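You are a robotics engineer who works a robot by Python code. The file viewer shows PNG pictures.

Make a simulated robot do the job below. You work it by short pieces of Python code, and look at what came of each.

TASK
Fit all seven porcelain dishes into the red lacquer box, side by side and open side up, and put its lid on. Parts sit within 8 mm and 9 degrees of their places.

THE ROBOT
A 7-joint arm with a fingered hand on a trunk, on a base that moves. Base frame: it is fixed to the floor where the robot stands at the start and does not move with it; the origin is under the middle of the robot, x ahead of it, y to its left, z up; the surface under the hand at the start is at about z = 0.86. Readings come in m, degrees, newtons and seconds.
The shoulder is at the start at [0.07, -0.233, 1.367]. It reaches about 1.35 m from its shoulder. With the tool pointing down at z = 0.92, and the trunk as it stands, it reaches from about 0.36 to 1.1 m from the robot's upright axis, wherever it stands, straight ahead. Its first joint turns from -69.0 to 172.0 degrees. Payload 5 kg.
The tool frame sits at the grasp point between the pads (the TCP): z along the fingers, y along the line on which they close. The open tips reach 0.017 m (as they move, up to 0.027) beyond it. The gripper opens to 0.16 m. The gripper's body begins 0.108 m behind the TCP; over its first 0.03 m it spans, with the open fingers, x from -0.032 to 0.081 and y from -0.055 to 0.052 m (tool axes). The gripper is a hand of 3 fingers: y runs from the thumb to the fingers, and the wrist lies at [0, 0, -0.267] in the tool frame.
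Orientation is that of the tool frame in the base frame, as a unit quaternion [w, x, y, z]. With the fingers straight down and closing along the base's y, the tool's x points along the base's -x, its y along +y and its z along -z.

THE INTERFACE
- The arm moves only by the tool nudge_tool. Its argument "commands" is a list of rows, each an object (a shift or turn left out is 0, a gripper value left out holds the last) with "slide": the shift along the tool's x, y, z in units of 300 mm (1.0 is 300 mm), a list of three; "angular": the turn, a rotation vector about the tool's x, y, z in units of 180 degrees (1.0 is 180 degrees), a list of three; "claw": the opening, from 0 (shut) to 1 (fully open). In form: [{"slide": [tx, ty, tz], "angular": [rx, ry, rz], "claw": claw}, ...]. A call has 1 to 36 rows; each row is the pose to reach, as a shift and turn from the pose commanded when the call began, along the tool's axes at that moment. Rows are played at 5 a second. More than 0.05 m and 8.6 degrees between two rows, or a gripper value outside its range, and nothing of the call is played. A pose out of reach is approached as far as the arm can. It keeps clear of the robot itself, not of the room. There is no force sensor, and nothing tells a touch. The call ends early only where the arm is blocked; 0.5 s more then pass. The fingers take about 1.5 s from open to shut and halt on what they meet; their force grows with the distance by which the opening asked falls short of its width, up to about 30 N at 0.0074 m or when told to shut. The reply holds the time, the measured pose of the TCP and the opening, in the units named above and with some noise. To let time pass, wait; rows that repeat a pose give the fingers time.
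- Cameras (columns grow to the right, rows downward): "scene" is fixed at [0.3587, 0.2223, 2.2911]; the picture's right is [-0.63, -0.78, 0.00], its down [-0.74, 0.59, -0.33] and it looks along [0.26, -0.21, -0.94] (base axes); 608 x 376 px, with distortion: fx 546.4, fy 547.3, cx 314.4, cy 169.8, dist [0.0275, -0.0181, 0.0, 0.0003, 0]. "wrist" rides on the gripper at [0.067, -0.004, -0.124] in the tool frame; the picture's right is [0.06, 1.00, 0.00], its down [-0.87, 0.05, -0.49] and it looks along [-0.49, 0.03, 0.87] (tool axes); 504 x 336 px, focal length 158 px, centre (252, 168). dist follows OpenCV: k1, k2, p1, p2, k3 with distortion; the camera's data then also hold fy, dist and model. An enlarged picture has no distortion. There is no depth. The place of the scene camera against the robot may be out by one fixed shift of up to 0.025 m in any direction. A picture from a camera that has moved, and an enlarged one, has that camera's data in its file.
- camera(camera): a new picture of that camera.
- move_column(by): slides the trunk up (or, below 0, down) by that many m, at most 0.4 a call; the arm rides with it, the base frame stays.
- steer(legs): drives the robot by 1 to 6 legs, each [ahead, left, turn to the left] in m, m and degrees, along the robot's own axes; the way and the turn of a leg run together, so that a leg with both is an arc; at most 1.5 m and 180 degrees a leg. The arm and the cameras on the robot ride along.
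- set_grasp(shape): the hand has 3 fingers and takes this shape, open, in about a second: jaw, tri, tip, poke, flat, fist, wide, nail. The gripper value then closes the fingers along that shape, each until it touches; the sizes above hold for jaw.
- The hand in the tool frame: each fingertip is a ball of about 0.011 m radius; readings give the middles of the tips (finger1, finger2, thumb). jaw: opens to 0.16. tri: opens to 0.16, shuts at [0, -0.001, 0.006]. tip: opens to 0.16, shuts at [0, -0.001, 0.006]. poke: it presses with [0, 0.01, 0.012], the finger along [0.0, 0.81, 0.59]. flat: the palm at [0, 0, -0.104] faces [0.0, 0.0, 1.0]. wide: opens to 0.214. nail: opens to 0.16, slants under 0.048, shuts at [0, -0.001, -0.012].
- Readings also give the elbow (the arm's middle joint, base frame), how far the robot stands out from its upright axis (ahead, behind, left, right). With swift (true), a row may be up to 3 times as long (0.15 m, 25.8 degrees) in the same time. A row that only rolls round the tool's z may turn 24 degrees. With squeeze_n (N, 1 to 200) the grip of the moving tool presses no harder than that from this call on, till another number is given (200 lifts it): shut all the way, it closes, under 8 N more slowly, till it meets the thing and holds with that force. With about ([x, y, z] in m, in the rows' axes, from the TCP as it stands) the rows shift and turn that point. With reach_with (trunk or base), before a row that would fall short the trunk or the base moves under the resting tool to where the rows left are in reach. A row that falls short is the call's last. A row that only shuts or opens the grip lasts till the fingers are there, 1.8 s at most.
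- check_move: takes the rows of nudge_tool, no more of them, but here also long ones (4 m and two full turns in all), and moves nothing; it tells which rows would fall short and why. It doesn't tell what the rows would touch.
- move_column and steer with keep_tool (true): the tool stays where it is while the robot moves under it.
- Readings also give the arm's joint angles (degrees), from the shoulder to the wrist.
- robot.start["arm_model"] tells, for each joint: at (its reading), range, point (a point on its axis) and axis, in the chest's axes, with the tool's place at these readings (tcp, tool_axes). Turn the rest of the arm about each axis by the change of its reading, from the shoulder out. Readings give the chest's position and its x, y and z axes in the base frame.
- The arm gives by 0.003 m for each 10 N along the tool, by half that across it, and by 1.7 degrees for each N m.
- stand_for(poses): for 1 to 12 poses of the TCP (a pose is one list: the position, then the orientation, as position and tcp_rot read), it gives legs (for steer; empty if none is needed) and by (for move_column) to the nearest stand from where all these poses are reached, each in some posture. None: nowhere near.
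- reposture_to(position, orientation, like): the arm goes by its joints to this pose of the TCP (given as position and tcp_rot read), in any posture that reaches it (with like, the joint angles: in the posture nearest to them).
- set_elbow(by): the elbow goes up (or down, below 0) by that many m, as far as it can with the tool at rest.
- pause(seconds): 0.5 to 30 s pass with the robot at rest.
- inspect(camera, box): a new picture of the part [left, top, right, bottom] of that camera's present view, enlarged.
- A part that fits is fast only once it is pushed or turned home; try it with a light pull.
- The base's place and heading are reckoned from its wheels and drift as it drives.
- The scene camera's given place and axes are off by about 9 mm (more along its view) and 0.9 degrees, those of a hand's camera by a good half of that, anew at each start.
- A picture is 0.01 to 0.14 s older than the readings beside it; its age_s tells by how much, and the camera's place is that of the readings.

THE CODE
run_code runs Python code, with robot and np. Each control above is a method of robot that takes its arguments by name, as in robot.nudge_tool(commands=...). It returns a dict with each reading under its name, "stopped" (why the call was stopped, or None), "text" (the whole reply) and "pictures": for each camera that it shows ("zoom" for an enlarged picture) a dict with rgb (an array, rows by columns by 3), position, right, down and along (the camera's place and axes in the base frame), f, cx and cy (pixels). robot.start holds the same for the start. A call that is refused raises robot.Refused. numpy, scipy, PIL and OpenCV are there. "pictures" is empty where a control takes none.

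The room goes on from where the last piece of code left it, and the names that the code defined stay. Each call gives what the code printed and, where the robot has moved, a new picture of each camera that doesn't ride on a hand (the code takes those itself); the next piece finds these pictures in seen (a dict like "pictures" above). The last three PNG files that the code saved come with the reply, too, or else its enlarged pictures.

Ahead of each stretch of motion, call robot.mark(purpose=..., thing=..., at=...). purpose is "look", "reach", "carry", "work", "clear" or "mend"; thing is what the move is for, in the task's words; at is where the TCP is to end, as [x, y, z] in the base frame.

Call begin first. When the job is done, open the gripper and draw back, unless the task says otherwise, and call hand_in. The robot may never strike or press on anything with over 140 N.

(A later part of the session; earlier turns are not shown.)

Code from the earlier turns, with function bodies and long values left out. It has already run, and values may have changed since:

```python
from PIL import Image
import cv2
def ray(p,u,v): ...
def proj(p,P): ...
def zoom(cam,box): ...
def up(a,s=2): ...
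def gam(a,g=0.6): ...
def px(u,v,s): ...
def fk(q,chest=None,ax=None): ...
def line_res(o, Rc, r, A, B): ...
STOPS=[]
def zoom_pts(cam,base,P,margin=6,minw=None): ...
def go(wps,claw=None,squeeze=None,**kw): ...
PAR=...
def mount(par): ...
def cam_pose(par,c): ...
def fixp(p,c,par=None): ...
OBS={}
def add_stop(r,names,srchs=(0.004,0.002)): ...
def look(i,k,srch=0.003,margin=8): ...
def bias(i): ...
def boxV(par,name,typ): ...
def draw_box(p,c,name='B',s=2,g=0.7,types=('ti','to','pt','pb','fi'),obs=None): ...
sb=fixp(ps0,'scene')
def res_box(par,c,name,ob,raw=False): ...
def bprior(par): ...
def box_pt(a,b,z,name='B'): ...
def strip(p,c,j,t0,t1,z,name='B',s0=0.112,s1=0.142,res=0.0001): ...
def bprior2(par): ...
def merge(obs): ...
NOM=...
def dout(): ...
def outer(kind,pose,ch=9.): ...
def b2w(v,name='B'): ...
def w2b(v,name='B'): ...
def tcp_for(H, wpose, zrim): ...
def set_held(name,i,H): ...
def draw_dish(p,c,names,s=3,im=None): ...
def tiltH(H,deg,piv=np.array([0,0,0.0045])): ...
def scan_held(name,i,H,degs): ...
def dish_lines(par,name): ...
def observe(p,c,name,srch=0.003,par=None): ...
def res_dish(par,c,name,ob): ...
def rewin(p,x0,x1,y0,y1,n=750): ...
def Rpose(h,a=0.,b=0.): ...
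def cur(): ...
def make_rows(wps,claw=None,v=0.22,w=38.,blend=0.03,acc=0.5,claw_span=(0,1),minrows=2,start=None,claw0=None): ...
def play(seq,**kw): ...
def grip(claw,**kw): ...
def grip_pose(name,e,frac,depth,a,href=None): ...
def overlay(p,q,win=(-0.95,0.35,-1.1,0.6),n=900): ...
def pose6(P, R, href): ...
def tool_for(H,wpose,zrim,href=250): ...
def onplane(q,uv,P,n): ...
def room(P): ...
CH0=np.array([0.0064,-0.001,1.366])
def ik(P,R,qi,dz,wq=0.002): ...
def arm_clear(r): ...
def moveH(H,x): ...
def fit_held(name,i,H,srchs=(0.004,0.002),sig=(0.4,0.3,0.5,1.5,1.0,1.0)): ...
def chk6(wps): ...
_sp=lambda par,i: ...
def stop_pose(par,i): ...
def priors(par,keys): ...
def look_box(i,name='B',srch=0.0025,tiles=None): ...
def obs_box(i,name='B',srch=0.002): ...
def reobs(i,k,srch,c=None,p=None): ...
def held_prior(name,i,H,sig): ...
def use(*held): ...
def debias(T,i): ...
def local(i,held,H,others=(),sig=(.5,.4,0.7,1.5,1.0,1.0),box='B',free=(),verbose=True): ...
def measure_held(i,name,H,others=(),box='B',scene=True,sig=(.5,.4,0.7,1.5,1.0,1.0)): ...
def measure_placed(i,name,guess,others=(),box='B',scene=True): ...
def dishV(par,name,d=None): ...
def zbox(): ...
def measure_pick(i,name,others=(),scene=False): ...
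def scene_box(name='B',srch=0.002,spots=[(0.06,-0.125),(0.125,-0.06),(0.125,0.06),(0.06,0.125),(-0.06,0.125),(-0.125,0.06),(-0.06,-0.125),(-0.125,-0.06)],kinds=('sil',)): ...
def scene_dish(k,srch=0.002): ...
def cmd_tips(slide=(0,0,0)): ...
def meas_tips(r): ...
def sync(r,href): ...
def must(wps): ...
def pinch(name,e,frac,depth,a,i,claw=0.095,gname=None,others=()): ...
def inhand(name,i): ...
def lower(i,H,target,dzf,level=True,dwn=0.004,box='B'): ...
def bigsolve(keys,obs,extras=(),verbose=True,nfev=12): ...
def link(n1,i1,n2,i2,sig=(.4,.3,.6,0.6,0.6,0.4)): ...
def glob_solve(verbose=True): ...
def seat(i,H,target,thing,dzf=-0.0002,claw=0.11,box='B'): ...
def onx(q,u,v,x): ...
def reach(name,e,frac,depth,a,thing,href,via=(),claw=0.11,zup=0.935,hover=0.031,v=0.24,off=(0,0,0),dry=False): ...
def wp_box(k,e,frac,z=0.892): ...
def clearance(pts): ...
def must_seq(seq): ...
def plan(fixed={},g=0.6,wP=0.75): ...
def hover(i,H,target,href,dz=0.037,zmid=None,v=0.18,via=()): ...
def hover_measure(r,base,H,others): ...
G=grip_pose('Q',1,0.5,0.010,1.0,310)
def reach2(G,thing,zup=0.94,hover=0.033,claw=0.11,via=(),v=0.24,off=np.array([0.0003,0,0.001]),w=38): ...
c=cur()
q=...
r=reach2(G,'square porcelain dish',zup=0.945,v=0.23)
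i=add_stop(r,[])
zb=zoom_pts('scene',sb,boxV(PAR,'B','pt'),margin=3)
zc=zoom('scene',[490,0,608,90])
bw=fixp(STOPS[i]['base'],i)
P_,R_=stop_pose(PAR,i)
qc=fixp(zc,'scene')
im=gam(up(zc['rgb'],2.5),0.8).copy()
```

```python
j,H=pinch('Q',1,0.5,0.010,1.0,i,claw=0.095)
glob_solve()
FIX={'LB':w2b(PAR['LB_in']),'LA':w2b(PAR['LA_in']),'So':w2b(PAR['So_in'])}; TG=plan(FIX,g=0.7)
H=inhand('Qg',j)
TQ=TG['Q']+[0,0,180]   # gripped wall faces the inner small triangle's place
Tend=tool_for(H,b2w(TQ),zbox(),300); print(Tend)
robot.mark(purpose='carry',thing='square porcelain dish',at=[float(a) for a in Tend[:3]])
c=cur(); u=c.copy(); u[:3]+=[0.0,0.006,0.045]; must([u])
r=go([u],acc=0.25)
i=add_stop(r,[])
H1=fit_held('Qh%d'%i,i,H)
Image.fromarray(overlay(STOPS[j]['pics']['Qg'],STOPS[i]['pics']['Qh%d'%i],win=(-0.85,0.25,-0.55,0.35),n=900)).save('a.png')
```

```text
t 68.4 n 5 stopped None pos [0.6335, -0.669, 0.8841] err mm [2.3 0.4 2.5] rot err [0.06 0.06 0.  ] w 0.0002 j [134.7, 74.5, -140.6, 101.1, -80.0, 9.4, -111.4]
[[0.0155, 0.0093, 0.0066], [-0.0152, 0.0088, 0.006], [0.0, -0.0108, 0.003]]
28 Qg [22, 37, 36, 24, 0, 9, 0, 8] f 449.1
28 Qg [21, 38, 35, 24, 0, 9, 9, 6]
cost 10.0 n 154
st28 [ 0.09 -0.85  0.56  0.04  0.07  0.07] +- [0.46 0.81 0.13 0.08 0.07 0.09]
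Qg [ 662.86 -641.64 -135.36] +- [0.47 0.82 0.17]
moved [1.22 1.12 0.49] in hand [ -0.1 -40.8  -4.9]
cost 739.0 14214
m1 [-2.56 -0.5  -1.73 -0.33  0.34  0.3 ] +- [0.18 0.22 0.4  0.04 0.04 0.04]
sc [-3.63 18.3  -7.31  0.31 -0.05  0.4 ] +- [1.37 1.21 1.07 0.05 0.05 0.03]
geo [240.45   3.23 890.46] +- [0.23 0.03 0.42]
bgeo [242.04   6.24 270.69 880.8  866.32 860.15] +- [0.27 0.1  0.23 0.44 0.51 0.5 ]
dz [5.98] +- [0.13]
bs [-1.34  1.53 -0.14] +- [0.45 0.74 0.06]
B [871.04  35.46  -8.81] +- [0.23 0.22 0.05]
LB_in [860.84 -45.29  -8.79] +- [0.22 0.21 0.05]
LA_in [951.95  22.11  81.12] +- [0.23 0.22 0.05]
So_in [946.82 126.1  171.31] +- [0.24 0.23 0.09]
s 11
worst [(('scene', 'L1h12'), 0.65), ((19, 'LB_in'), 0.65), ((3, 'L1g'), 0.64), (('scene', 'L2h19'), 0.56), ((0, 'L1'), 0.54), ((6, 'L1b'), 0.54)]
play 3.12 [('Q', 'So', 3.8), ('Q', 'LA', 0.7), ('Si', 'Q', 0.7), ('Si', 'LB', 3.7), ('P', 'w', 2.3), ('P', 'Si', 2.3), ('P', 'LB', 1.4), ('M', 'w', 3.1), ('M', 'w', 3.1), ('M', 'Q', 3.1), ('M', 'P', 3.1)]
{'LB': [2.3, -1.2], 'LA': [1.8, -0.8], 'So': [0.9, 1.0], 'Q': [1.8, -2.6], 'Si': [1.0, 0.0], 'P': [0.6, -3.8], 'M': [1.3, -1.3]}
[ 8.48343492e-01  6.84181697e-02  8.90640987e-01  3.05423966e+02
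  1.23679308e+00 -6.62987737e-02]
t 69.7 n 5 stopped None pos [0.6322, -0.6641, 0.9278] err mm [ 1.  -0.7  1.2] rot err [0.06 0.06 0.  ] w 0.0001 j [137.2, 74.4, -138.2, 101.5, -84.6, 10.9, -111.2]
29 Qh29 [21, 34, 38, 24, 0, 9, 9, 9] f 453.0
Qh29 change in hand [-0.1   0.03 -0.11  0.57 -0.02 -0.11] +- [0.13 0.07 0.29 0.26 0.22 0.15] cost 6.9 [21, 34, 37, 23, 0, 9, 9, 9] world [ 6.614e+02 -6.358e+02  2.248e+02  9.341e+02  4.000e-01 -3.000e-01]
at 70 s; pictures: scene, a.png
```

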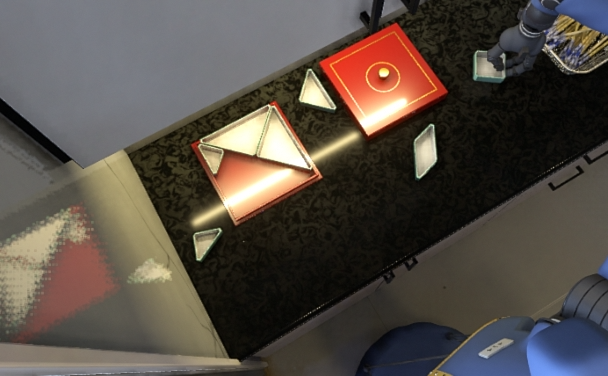

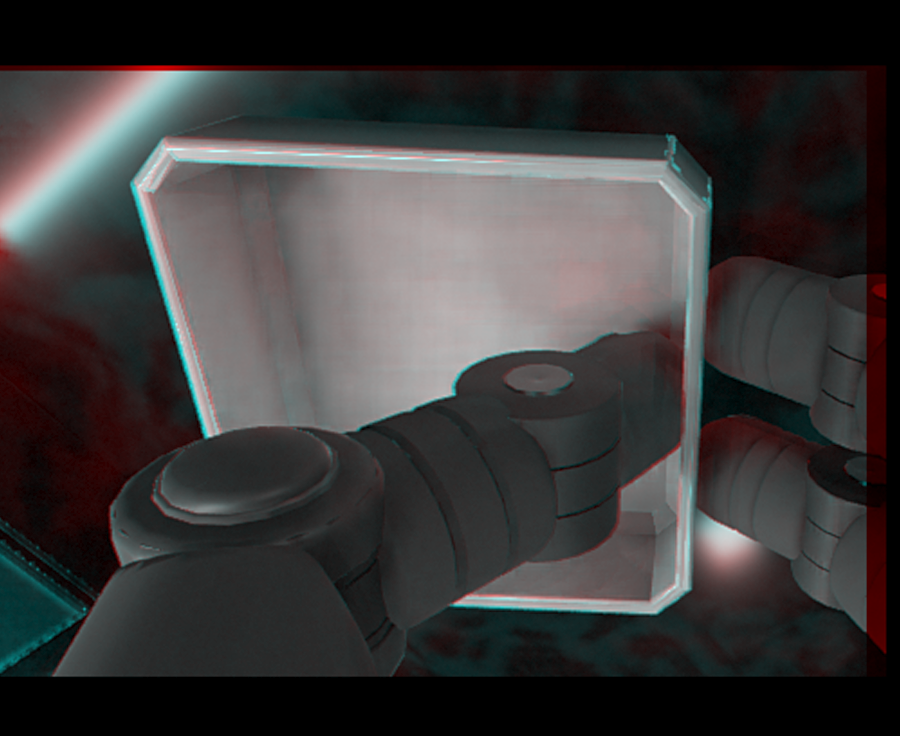

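```python
H=H1; c=cur()
via=[(0.625,-0.57,0.944,313,c[4],c[5]),(0.68,-0.25,0.948,310,c[4],c[5])]
r=hover(i,H,TQ+[-2,-1.5,0],300,dz=0.039,via=via,v=0.22)
def hover_measure(r,base,H,others):
    i=add_stop(r,[]); name='%sh%d'%(base,i)
    look_box(i,srch=0.005)
    for k in others: look(i,k,0.005)
    local(i,None,None,verbose=False)
    H=measure_held(i,name,H,others,scene=False,sig=(.3,.3,.4,.8,.5,.4)); print('bias',bias(i))
    Image.fromarray(draw_dish(STOPS[i]['base'],i,[name]+list(others),s=3,im=draw_box(STOPS[i]['base'],i,s=3,g=0.9,types=('ti',)))).save('a.png')
    return i,H
i,H=hover_measure(r,'Q',H,['LA_in','LB_in','So_in']); print(TQ)
```

```text
t 75.1 n 22 stopped None pos [0.8461, 0.0678, 0.9304] err mm [ 0.9 -0.1  2.1] rot err [ 0.27  0.03 -0.43] w 0.0001 j [113.2, 7.8, -117.9, 82.9, -67.5, 25.0, -50.9]
[0.5934, -0.2778, 1.4118] 0.05
30 [('to', 2, 'sil', 18, -0.0), ('ti', 2, 'in', 9, -0.19), ('to', 3, 'sil', 41, -0.3)]
30 LA_in [48, 91, 18, 0, 8, 9] f 397.5
30 LB_in [57, 33, 92, 8, 0, 9] f 420.6
30 So_in [42, 0, 35, 8, 0, 0] f 563.8
30 Qh30 [21, 35, 38, 23, 0, 9, 9, 9] f 453.0
30 [('to', 2, 'sil', 18, 0.2), ('ti', 2, 'in', 13, 0.11), ('to', 3, 'sil', 41, -0.3), ('ti', 3, 'in', 36, -0.3)]
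30 LA_in [50, 91, 38, 0, 8, 9] f 397.5
30 LB_in [59, 38, 92, 8, 0, 9] f 420.6
30 So_in [39, 0, 35, 8, 0, 0] f 567.9
30 Qh30 [21, 35, 38, 23, 0, 9, 9, 9]
30 [('to', 2, 'sil', 18, 0.2), ('ti', 2, 'in', 15, 0.01), ('to', 3, 'sil', 41, -0.2), ('ti', 3, 'in', 37, -0.3)]
30 LA_in [51, 91, 38, 0, 8, 9]
30 LB_in [59, 38, 92, 8, 0, 9]
30 So_in [40, 0, 35, 8, 0, 0]
cost 22.2 n 759
st30 [ 0.22 -0.5   0.08  0.02 -0.23  0.13] +- [0.06 0.06 0.08 0.03 0.06 0.02]
Qh30 [ 8.7943e+02  9.0890e+01  2.1661e+02  9.3686e+02  4.8000e-01 -6.3000e-01] +- [0.09 0.1  0.14 0.15 0.26 0.17]
change in hand [ 0.36 -0.1   0.08  0.57  0.22 -0.12] | in box [  -0.2    56.07 -134.58] above floor 40.42 tilt [ 0.48 -0.63]
bias (array([ 0.00107359, -0.00061931,  0.00215826]), np.float64(0.2961454051126111))
[  1.75548256  57.52798166 225.        ]
at 75 s; pictures: scene, a.png
```

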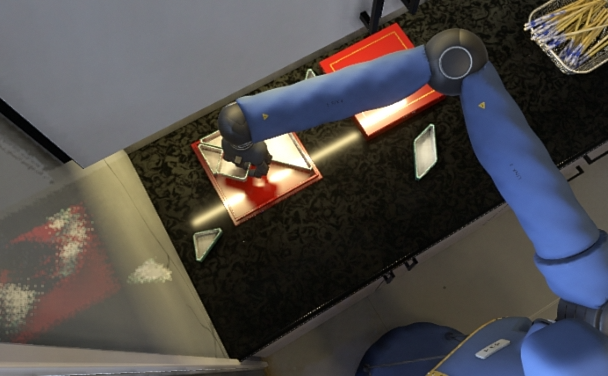

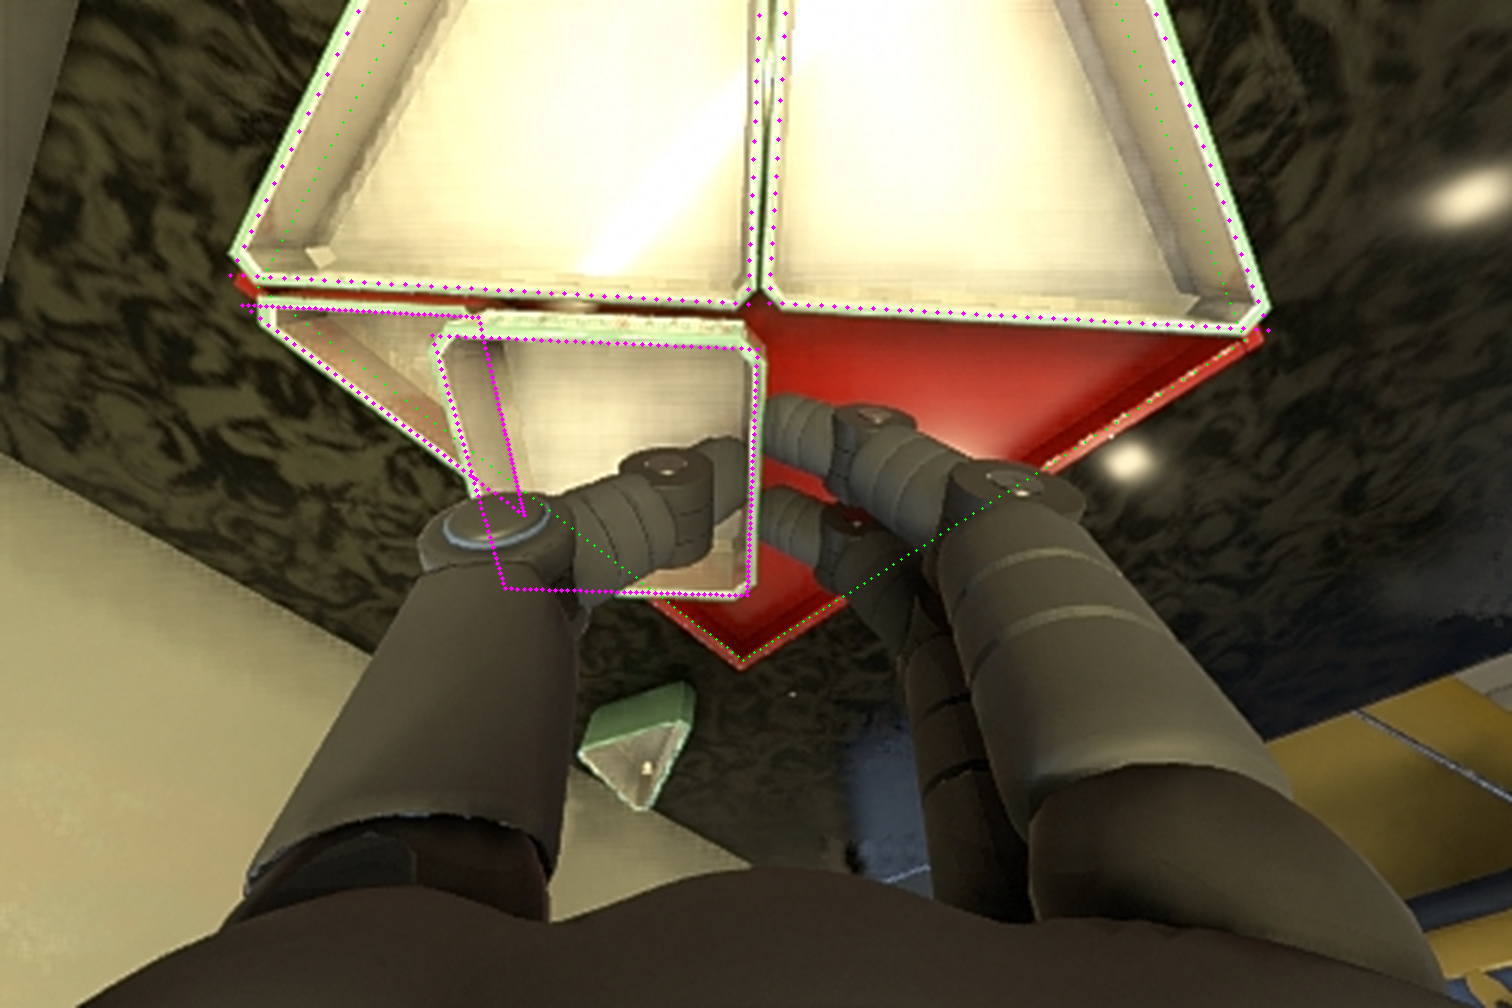

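```python
r=lower(i,H,TQ+[-1.8,1.6,0],0.003)
i=add_stop(r,[]); name='Qh%d'%i
H=measure_held(i,name,H,['LA_in','LB_in','So_in'],scene=False,sig=(.3,.3,.3,.6,.4,.3)); print(bias(i),TQ)
Image.fromarray(draw_dish(STOPS[i]['pics'][name],i,[name,'LA_in','So_in'],s=2)).save('a.png')
```

```text
[ 4.000e-04  3.200e-03 -3.690e-02 -4.233e-01 -7.907e-01  3.120e-02]
t 76.5 n 6 stopped None pos [0.8459, 0.0699, 0.8926] err mm [ 0.3 -1.2  1.1] rot err [ 0.14 -0.04 -0.34] w 0.0001 j [110.7, 6.8, -118.7, 81.8, -67.0, 23.8, -50.5]
31 Qh31 [20, 34, 38, 23, 0, 9, 9, 9] f 456.9
31 [('to', 2, 'sil', 25, -1.5), ('ti', 2, 'in', 19, -1.68), ('to', 3, 'sil', 49, -1.2), ('ti', 3, 'in', 41, -1.4)]
31 LA_in [37, 91, 29, 0, 8, 9] f 308.1
31 LB_in [46, 26, 92, 8, 0, 9] f 336.9
31 So_in [50, 24, 35, 8, 0, 9] f 490.7
31 Qh31 [20, 34, 38, 23, 0, 9, 9, 9]
31 [('to', 2, 'sil', 26, -0.0), ('ti', 2, 'in', 25, -0.28), ('to', 3, 'sil', 48, -0.2), ('ti', 3, 'in', 39, -0.4)]
31 LA_in [38, 90, 26, 0, 8, 9]
31 LB_in [46, 26, 92, 8, 0, 9]
31 So_in [49, 25, 35, 8, 0, 9]
cost 23.7 n 776
st31 [ 0.18  0.6   1.09 -0.06 -0.14  0.16] +- [0.04 0.04 0.06 0.03 0.05 0.02]
Qh31 [ 8.7951e+02  9.3880e+01  2.1620e+02  8.9925e+02 -1.9000e-01  1.8000e-01] +- [0.07 0.08 0.13 0.13 0.23 0.16]
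change in hand [ 0.07 -0.03  0.08 -0.05  0.03 -0.12] | in box [  -0.57   59.04 -135.  ] above floor 2.8 tilt [-0.19  0.18]
(array([ 0.00045212, -0.00061088,  0.00222682]), np.float64(0.17586813438310855)) [  1.75548256  57.52798166 225.        ]
at 77 s; pictures: scene, a.png
```

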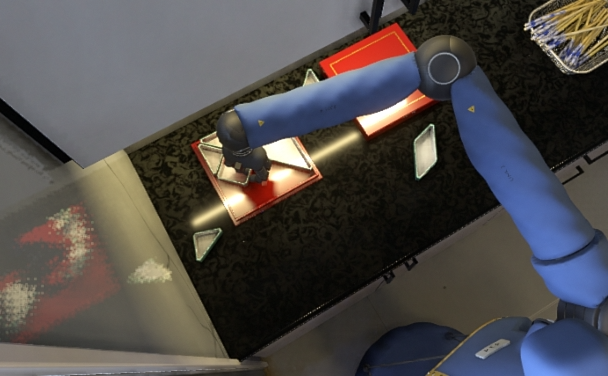

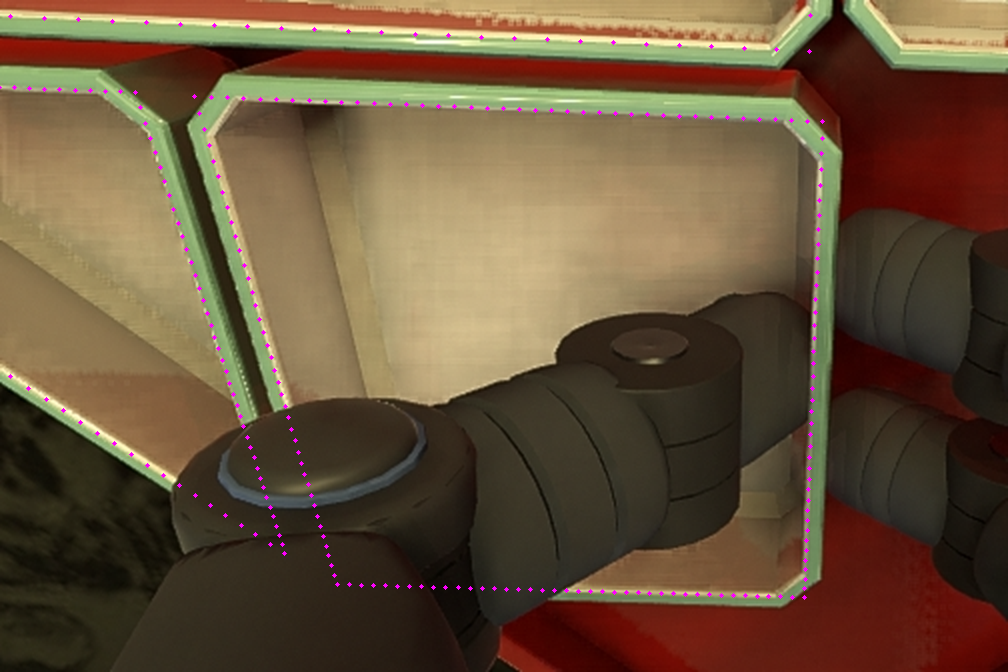

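```python
TQ2=TQ+[1.6,1.5,0]
r=seat(i,H,TQ2,'square porcelain dish',claw=0.10)
i=add_stop(r,[])
measure_placed(i,'Q_in',b2w(TQ2),['LA_in','LB_in','So_in'],scene=False); print(TQ2)
def fixall():
    F={k:w2b(PAR[k+'_in']) for k in NOM if k+'_in' in PAR}
    for k,v in F.items():
        per={'Q':90,'P':180}.get(k,360); v[2]=NOM[k][2]+(v[2]-NOM[k][2]+per/2)%per-per/2
    return F
FIX=fixall(); TG=plan(FIX,g=0.7)
G=grip_pose('S2',0,0.5,0.010,-2.5,290); print(G,room(G[:3]))
q,e=ik(G[:3],Rpose(*G[3:]),np.array(r['joint angles']),-0.16); pts=fk(q,CH0+[0,0,-0.16])[2]; print(q.round(0),e,[room(p).round(3).tolist() for p in pts[3:]])
```

```text
final shift [ 0.0039 -0.0006 -0.003  -0.0019  0.      0.    ]
t 77.4 n 3 stopped None pos [0.8481, 0.0687, 0.8903] err mm [-1.4 -1.8  1.8] rot err [ 0.14 -0.04 -0.34] w 0.0001 j [110.5, 6.7, -118.9, 81.2, -66.8, 23.8, -50.9]
t 78.6 n 1 stopped None pos [0.8476, 0.0689, 0.89] err mm [-1.9 -1.6  1.5] rot err [ 0.24 -0.09 -0.34] w 0.0165 j [110.4, 6.7, -118.8, 81.3, -66.8, 23.7, -50.8]
32 Q_in [25, 34, 38, 21, 0, 9, 7, 0] f 467.6
32 [('to', 2, 'sil', 30, -1.5), ('ti', 2, 'in', 20, -1.79), ('to', 3, 'sil', 48, 0.3), ('ti', 3, 'in', 37, 0.08)]
32 LA_in [0, 88, 29, 0, 0, 9] f 304.6
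32 LB_in [47, 6, 92, 8, 0, 9] f 332.6
32 So_in [46, 0, 34, 0, 0, 9] f 490.7
32 Q_in [26, 35, 38, 23, 0, 9, 9, 9]
32 [('to', 2, 'sil', 30, -0.0), ('ti', 2, 'in', 24, -0.25), ('to', 3, 'sil', 48, -0.2), ('ti', 3, 'in', 38, -0.42)]
32 LA_in [39, 89, 29, 0, 8, 9]
32 LB_in [48, 29, 92, 8, 0, 9]
32 So_in [44, 20, 34, 8, 0, 9]
cost 27.3 n 776
st32 [ 1.74  1.05  0.52 -0.01 -0.09  0.15] +- [0.04 0.04 0.05 0.03 0.05 0.02]
Q_in [883.23  92.93 216.3 ] +- [0.06 0.06 0.14]
Q_in in box [   3.24   58.66 -134.9 ]
[  3.35548256  59.02798166 225.        ]
play 3.2 [('Si', 'Q', 2.4), ('Si', 'LB', 3.7), ('P', 'w', 2.4), ('P', 'Si', 2.4), ('P', 'LB', 1.2), ('M', 'w', 3.2), ('M', 'w', 3.2), ('M', 'Q', 3.2), ('M', 'P', 3.2)]
{'LB': [2.3, -1.2], 'LA': [1.8, -0.8], 'So': [0.9, 1.0], 'Q': [3.2, -1.5], 'Si': [1.1, 0.0], 'P': [0.6, -4.0], 'M': [1.4, -1.4]}
[ 7.51254608e-01  2.70267398e-01  8.85485754e-01  2.87811580e+02
 -2.50000000e+00  0.00000000e+00] [0.35397319 0.08754429 0.88548575]
[ 104.   -8. -107.   74.  -77.   21.  -26.] 0.0005576994513423195 [[0.438, 0.493, 1.328], [0.373, 0.081, 1.241], [0.343, 0.082, 1.152], [0.346, 0.083, 1.097]]
at 79 s; pictures: scene, 410_zoom.png, 411_zoom.png, 412_zoom.png
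```

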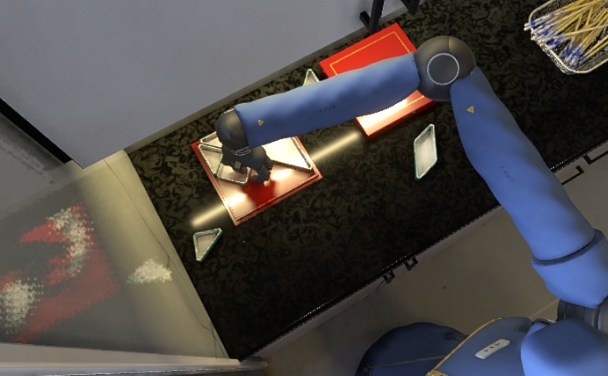

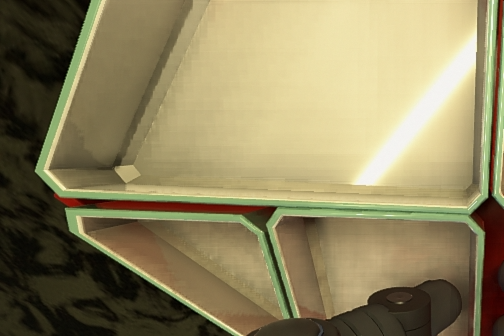

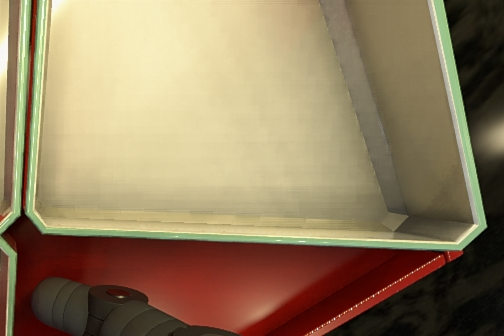

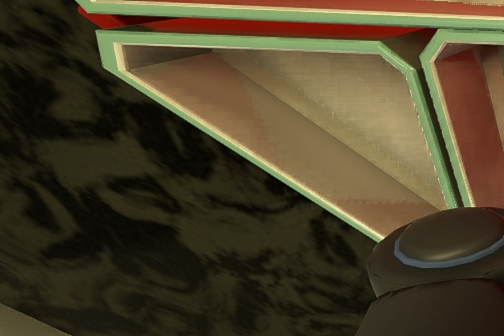

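```python
r=reach2(G,'second small triangular porcelain dish',zup=0.932,claw=0.10,v=0.18,off=np.array([0.0003,0,0.002]))
i=add_stop(r,[]); measure_pick(i,'S2')
Image.fromarray(draw_dish(STOPS[i]['base'],i,['S2'],s=3)).save('a.png')
```

```text
t 81.0 n 10 stopped None pos [0.75, 0.2692, 0.9185] err mm [-1.  -1.1  2. ] rot err [-0.    0.27 -0.41] w 0.0168 j [111.3, -9.1, -112.8, 76.5, -70.5, 28.3, -22.4]
elbow [0.5866, -0.1084, 1.3911] 0.088
33 S2 [56, 35, 12, 8, 8, 9] f 424.0
33 S2 [56, 35, 12, 8, 8, 9]
cost 7.9 n 140
st33 [-0.04  0.2   0.58 -0.05  0.05  0.14] +- [0.06 0.11 0.22 0.08 0.09 0.07]
bias (array([-0.00099325, -0.00086965,  0.00258995]), np.float64(0.292600897634145))
at 81 s; pictures: scene, a.png
```

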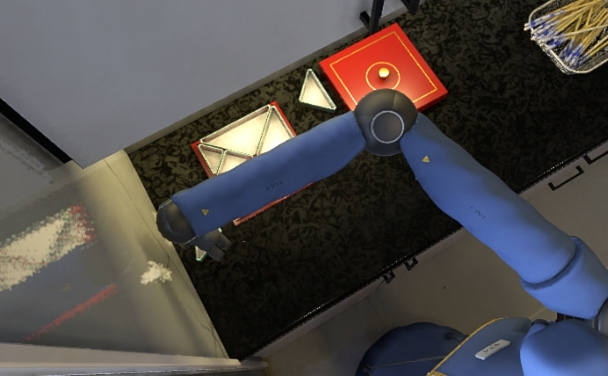

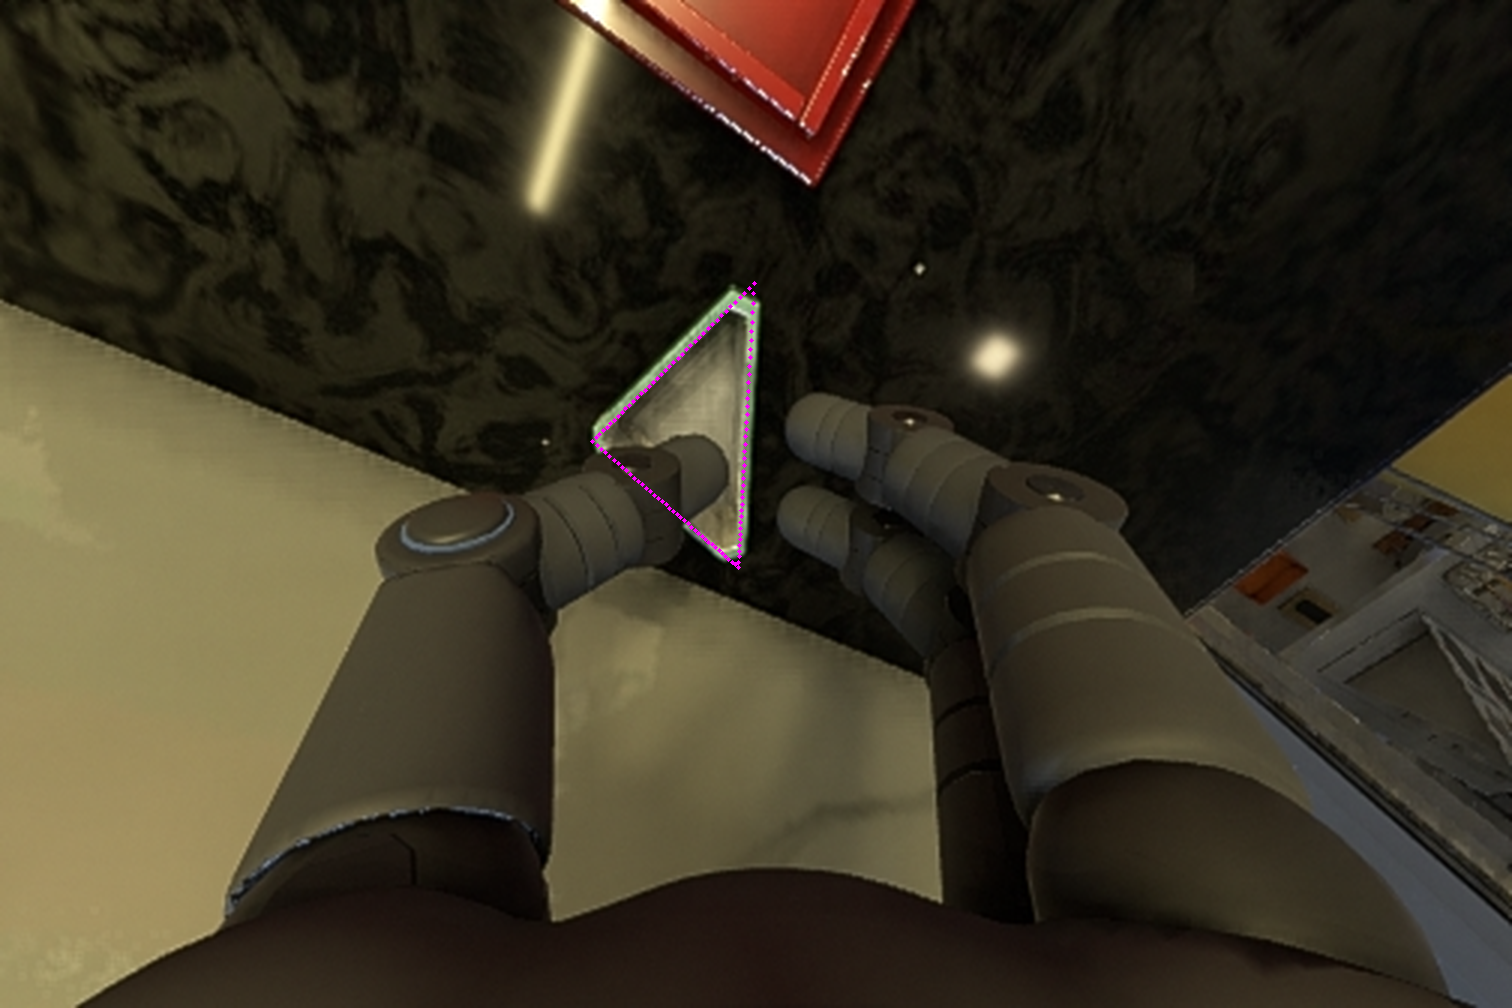

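```python
j,H=pinch('S2',0,0.5,0.010,-2.5,i,claw=0.09)
TS=TG['Si']+[2.8,-0.9,0]
Tend=tool_for(H,b2w(TS),zbox(),270); print(Tend)
robot.mark(purpose='carry',thing='second small triangular porcelain dish',at=[float(a) for a in Tend[:3]])
def carry(j,H,target,href,dz=0.038,zup=0.932,via=(),v=0.18):
    T=debias(tool_for(H,b2w(target),zbox()+dz,href),j); c=cur(); u=c.copy(); u[2]=zup
    seq=make_rows([u]+[np.array(x,float) for x in via]+[T],v=v,acc=0.3,blend=[0.025]+[0.1]*len(via)); must_seq(seq); r=play(seq); print(r['elbow'],arm_clear(r))
    if 'out of reach' in r['text'] or r['stopped']: print(r['text'])
    return r
r=carry(j,H,TS+[-3.5,0,0],270)
Hg=H
i,H=hover_measure(r,'S2',H,['LB_in','Q_in','LA_in']); print(TS)
Image.fromarray(overlay(STOPS[j]['pics']['S2g'],STOPS[i]['pics']['S2h%d'%i],win=(-0.65,0.25,-0.65,0.4),n=700)).save('b.png')
```

```text
t 83.2 n 5 stopped None pos [0.7519, 0.2711, 0.883] err mm [-0.3 -0.   0.1] rot err [0.16 0.28 0.03] w 0.0001 j [108.7, -9.3, -113.5, 76.2, -69.1, 26.0, -21.6]
[[0.0157, 0.009, 0.006], [-0.0146, 0.0094, 0.0065], [-0.0007, -0.01, 0.0044]]
34 S2g [56, 35, 16, 7, 8, 0] f 355.7
34 S2g [56, 35, 15, 8, 8, 6]
cost 5.0 n 140
st34 [ 0.25 -0.14  1.15 -0.07 -0.06 -0.01] +- [0.49 0.47 0.17 0.08 0.08 0.08]
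S2g [768.73 274.54 -70.89] +- [0.49 0.48 0.14]
moved [ 0.44 -1.2   1.3 ] in hand [  1.6 -16.6  -7. ]
[ 8.18790860e-01  4.47072314e-02  8.90134366e-01  2.59587928e+02
 -2.36601717e+00 -8.06954510e-02]
t 86.0 n 12 stopped None pos [0.8146, 0.0463, 0.9295] err mm [-0.8  0.9  2.6] rot err [ 0.16 -0.11 -0.01] w 0.0001 j [113.1, 10.9, -116.6, 87.2, -68.9, 25.9, -4.1]
[0.5892, -0.3074, 1.4111] 0.056
35 [('to', 1, 'sil', 7, 4.7), ('to', 2, 'sil', 37, 0.7), ('ti', 2, 'in', 32, 0.37), ('pt', 3, 'sil', 41, 0.5), ('ti', 3, 'in', 37, 0.05)]
35 LB_in [0, 73, 79, 0, 0, 9] f 258.1
35 Q_in [32, 0, 12, 5, 9, 0, 6, 0] f 563.8
35 LA_in [120, 32, 86, 0, 8, 9] f 229.8
35 S2h35 [54, 34, 13, 8, 8, 5] f 355.7
35 [('to', 2, 'sil', 37, -0.0), ('ti', 2, 'in', 32, -0.28), ('pt', 3, 'sil', 41, 0.1), ('ti', 3, 'in', 37, -0.45)]
35 LB_in [0, 81, 78, 0, 0, 9] f 257.3
35 Q_in [32, 0, 12, 6, 9, 0, 6, 0] f 567.9
35 LA_in [128, 32, 87, 0, 8, 9] f 229.4
35 S2h35 [54, 33, 12, 8, 8, 0]
35 [('to', 2, 'sil', 37, -0.1), ('ti', 2, 'in', 33, -0.43), ('pt', 3, 'sil', 41, 0.1), ('ti', 3, 'in', 37, -0.35)]
35 LB_in [0, 79, 78, 0, 0, 9]
35 Q_in [32, 0, 12, 6, 9, 0, 6, 0]
35 LA_in [128, 32, 89, 0, 8, 9]
cost 74.5 n 778
st35 [ 0.25 -1.12 -0.18  0.02 -0.02  0.11] +- [0.08 0.08 0.13 0.05 0.04 0.03]
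S2h35 [ 8.3098e+02  4.1270e+01  2.6128e+02  9.3509e+02 -2.3000e-01  6.2000e-01] +- [0.1  0.14 0.12 0.4  0.45 0.62]
change in hand [-0.52  0.42  0.41 -0.56  0.63 -0.15] | in box [-40.48  -0.39 -89.91] above floor 38.65 tilt [-0.23  0.62]
bias (array([-0.00058288, -0.00024007,  0.00244546]), np.float64(-0.1025720141554416))
[-36.20450482  -0.9        -90.        ]
at 86 s; pictures: scene, a.png, b.png
```

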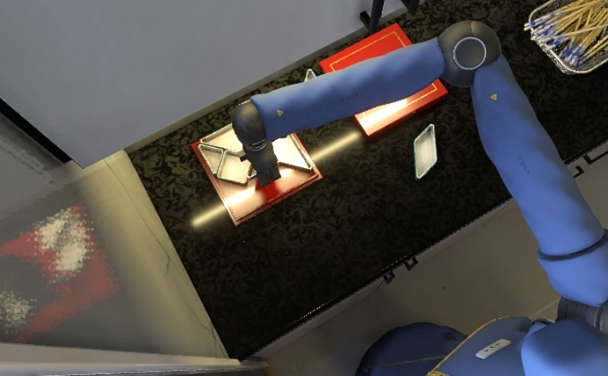

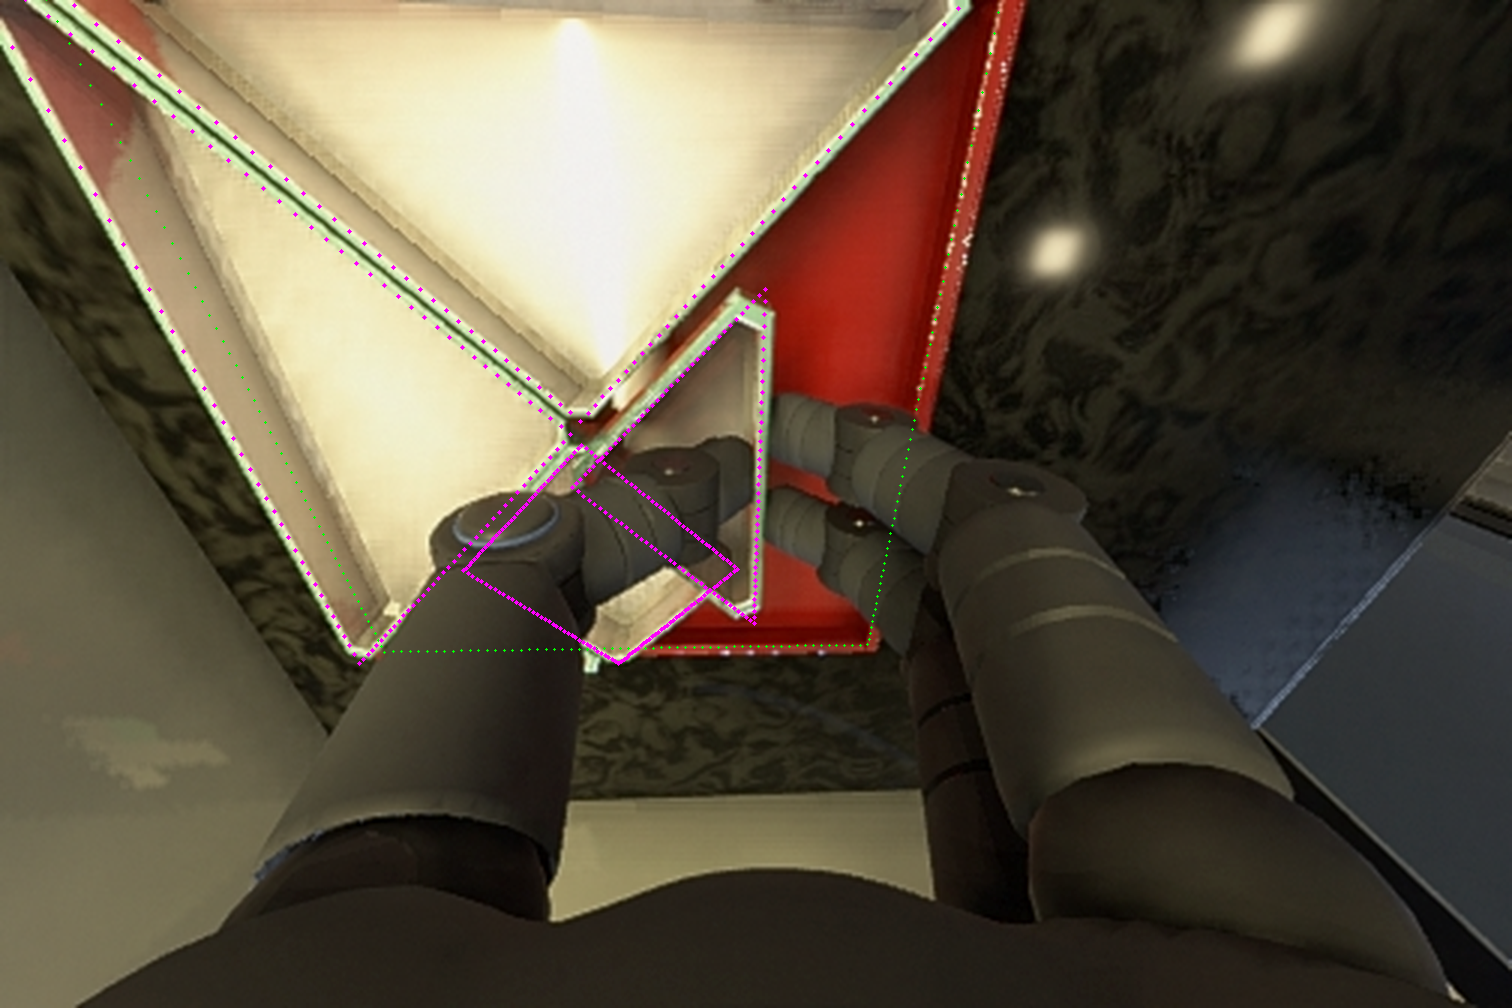

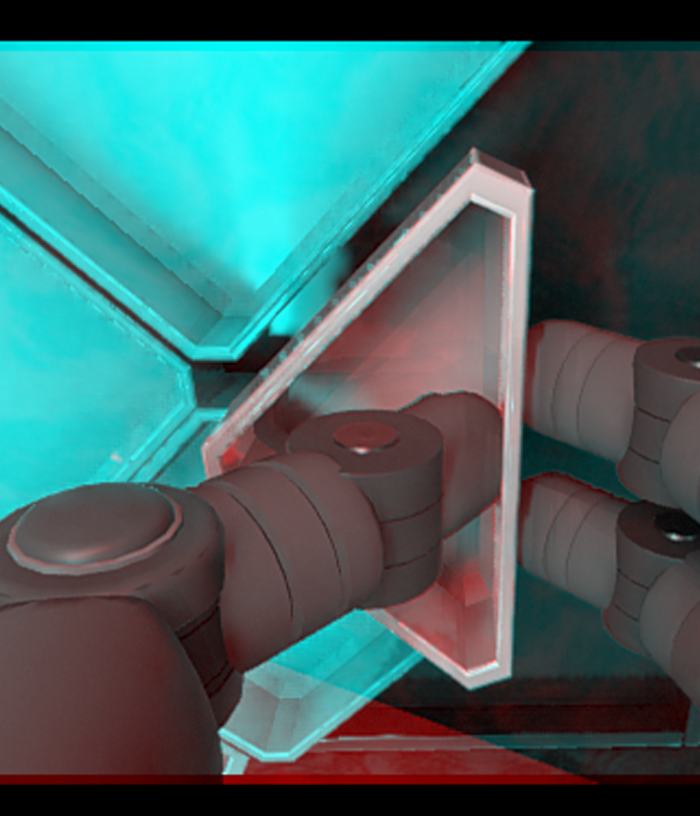

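```python
def edge_res(c,name):
    o,R=cam_pose(PAR,c); Ls,_=dish_lines(PAR,name)
    return [round(float(np.median(line_res(o,R,r_,*Ls[n]))*1000),2) if len(r_)>=4 else None for n,r_ in enumerate(OBS[(c,name)])]
def prune(i,tol=0.7):
    for (c,name,*_) in list(OBS):
        if c==i and name[0]!='B':
            er=edge_res(c,name); print(name,er)
            OBS[(c,name)]=[r_[:0] if (e is not None and abs(e)>tol) else r_ for r_,e in zip(OBS[(c,name)],er)]
prune(i); H=local(i,'S2h%d'%i,Hg,sig=(.2,.2,.2,.4,.3,.3))
r=lower(i,H,TS+[-3.5,0,0],0.003)
i=add_stop(r,[]); name='S2h%d'%i
H=measure_held(i,name,Hg,['LA_in','LB_in','Q_in'],scene=False,sig=(.2,.2,.2,.4,.3,.3)); prune(i); H=local(i,name,Hg,sig=(.2,.2,.2,.4,.3,.3)); print(bias(i),TS)
Image.fromarray(draw_dish(STOPS[i]['pics'][name],i,[name,'LB_in','Q_in'],s=2)).save('a.png')
```

```text
LB_in [None, -0.0, 0.02, None, None, 0.47]
Q_in [-0.14, None, 0.17, -0.04, -0.19, None, -0.01, None]
LA_in [0.04, 0.56, 0.07, None, 0.05, 0.07]
S2h35 [0.08, 0.05, 0.31, -0.41, -0.05, None]
cost 78.2 n 778
st35 [ 0.25 -1.12 -0.18  0.02 -0.02  0.11] +- [0.08 0.08 0.13 0.05 0.04 0.03]
S2h35 [ 8.3096e+02  4.1180e+01  2.6130e+02  9.3539e+02 -4.7000e-01  2.9000e-01] +- [0.1  0.12 0.12 0.29 0.35 0.37]
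change in hand [-0.38  0.36  0.22 -0.19  0.82 -0.16] | in box [-40.48  -0.48 -89.89] above floor 38.95 tilt [-0.47  0.29]
[ 7.000e-04 -5.000e-04 -3.600e-02 -1.062e-01  1.962e-01 -5.180e-01]
t 87.3 n 5 stopped None pos [0.8158, 0.0447, 0.8917] err mm [-0.4 -0.3  0.8] rot err [ 0.08 -0.09 -0.11] w 0.0001 j [110.6, 11.2, -117.1, 87.4, -67.3, 23.2, -3.8]
36 S2h36 [54, 34, 15, 8, 8, 5] f 355.7
36 [('to', 2, 'sil', 35, -0.6), ('ti', 2, 'in', 30, -0.99), ('ti', 3, 'in', 41, -0.54), ('to', 3, 'sil', 32, -0.5)]
36 LA_in [88, 38, 68, 0, 8, 8] f 228.4
36 LB_in [0, 63, 76, 0, 0, 9] f 234.5
36 Q_in [38, 19, 0, 0, 9, 9, 0, 0] f 530.0
36 S2h36 [55, 34, 15, 8, 8, 0]
36 [('to', 2, 'sil', 36, -0.2), ('ti', 2, 'in', 31, -0.54), ('ti', 3, 'in', 41, -0.44), ('to', 3, 'sil', 32, -0.4)]
36 LA_in [91, 37, 69, 0, 8, 8]
36 LB_in [0, 69, 77, 0, 0, 9]
36 Q_in [38, 19, 0, 0, 9, 9, 0, 0]
cost 50.1 n 721
st36 [ 0.32 -0.14  0.75 -0.    0.07  0.06] +- [0.06 0.08 0.12 0.04 0.04 0.02]
S2h36 [8.3227e+02 4.0490e+01 2.6133e+02 8.9852e+02 1.0000e-02 2.9000e-01] +- [0.09 0.12 0.12 0.27 0.32 0.42]
change in hand [-0.37  0.34  0.17 -0.38  0.75 -0.16] | in box [-39.08  -0.96 -89.87] above floor 2.08 tilt [0.01 0.29]
S2h36 [0.03, 0.07, 0.14, -0.4, 0.11, None]
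LA_in [0.09, 0.24, 0.07, None, -0.2, -0.01]
LB_in [None, -0.01, -0.01, None, None, -0.01]
Q_in [-0.22, -0.04, None, None, -0.07, -0.07, None, None]
cost 50.1 n 721
st36 [ 0.32 -0.14  0.75 -0.    0.07  0.06] +- [0.06 0.08 0.12 0.04 0.04 0.02]
S2h36 [8.3227e+02 4.0490e+01 2.6133e+02 8.9852e+02 1.0000e-02 2.9000e-01] +- [0.09 0.12 0.12 0.27 0.32 0.42]
change in hand [-0.37  0.34  0.17 -0.38  0.75 -0.16] | in box [-39.08  -0.96 -89.87] above floor 2.08 tilt [0.01 0.29]
(array([-5.39495693e-05, -4.11427974e-04,  1.56596986e-03]), np.float64(0.04013009509492349)) [-36.20450482  -0.9        -90.        ]
at 87 s; pictures: scene, a.png
```

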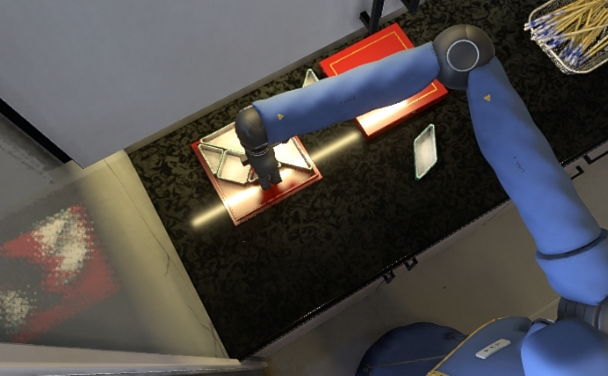

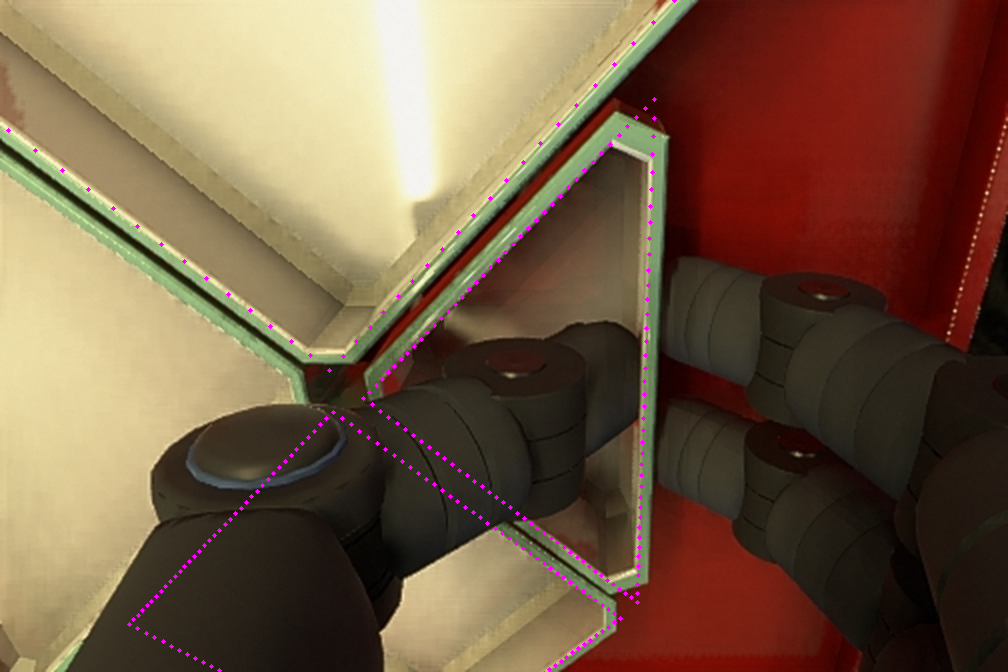

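```python
r=seat(i,H,TS+[-0.3,0,0],'second small triangular porcelain dish',claw=0.085)
i=add_stop(r,[])
measure_placed(i,'Si_in',b2w(TS),['LA_in','LB_in','Q_in'],scene=False); print(TS)
FIX=fixall(); TG=plan(FIX,g=0.7)
G=grip_pose('P',1,0.65,0.010,1.0,270); print(G)
q=np.array(r['joint angles']); c=cur()
for f in np.linspace(0,1,5):
    p=c+(G-c)*f; p[2]=0.935; q,e=ik(p[:3],Rpose(*p[3:]),q,-0.16); pts=fk(q,CH0+[0,0,-0.16])[2]; print(q.round(0),round(e,1),pts[3].round(2),round(clearance(pts),3))
```

```text
final shift [ 0.0026 -0.0003 -0.0023 -0.1303  0.      0.    ]
t 88.3 n 3 stopped None pos [0.8181, 0.0442, 0.8902] err mm [-0.6 -0.5  1.6] rot err [ 0.08 -0.08 -0.24] w 0.0001 j [110.4, 11.1, -117.2, 86.9, -67.3, 23.2, -4.1]
t 89.5 n 1 stopped None pos [0.818, 0.0442, 0.8902] err mm [-0.7 -0.5  1.6] rot err [ 0.08 -0.08 -0.24] w 0.0163 j [110.4, 11.1, -117.2, 87.0, -67.2, 23.1, -4.1]
37 Si_in [56, 29, 18, 8, 7, 0] f 368.1
37 [('to', 2, 'sil', 35, -0.2), ('ti', 2, 'in', 30, -0.64), ('to', 3, 'sil', 35, -0.0), ('ti', 3, 'in', 42, -0.06)]
37 LA_in [89, 0, 69, 0, 6, 5] f 227.1
37 LB_in [0, 68, 75, 0, 0, 9] f 230.4
37 Q_in [38, 23, 0, 9, 9, 9, 0, 0] f 530.0
37 Si_in [56, 31, 18, 8, 8, 0]
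37 [('to', 2, 'sil', 35, -0.2), ('ti', 2, 'in', 31, -0.54), ('to', 3, 'sil', 34, -0.0), ('ti', 3, 'in', 41, -0.16)]
37 LA_in [92, 0, 70, 0, 0, 5]
37 LB_in [0, 70, 76, 0, 0, 9]
37 Q_in [38, 23, 0, 10, 9, 9, 0, 0]
cost 43.6 n 685
st37 [ 0.65 -0.67  0.81 -0.01  0.15  0.15] +- [0.06 0.08 0.12 0.04 0.05 0.03]
Si_in [835.26  39.72 -98.66] +- [0.08 0.09 0.13]
Si_in in box [-36.01  -1.26 -89.85]
[-36.20450482  -0.9        -90.        ]
play 3.2 [('P', 'w', 2.4), ('P', 'Si', 5.3), ('P', 'LB', 1.2), ('M', 'w', 3.2), ('M', 'w', 3.2), ('M', 'Q', 3.2), ('M', 'P', 3.2)]
{'LB': [2.3, -1.2], 'LA': [1.8, -0.8], 'So': [0.9, 1.0], 'Q': [3.2, -1.5], 'Si': [4.1, -1.3], 'P': [0.6, -4.0], 'M': [1.4, -1.4]}
[  0.54970262  -0.31513916   0.88545311 276.35699055   1.
   0.        ]
[ 112.   11. -116.   86.  -70.   26.   -6.] 0.0 [ 0.59 -0.31  1.4 ] 0.058
[ 115.   22. -116.  102.  -69.   21.   -6.] 0.0 [ 0.56 -0.41  1.42] 0.071
[ 119.   33. -118.  115.  -69.   17.   -8.] 0.0 [ 0.51 -0.51  1.43] 0.104
[ 122.   44. -121.  126.  -71.   14.  -14.] 0.0 [ 0.44 -0.6   1.42] 0.149
[ 127.   57. -124.  134.  -75.   12.  -23.] 0.0 [ 0.35 -0.69  1.39] 0.195
at 90 s; pictures: scene, 471_zoom.png, 472_zoom.png, 473_zoom.png
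```

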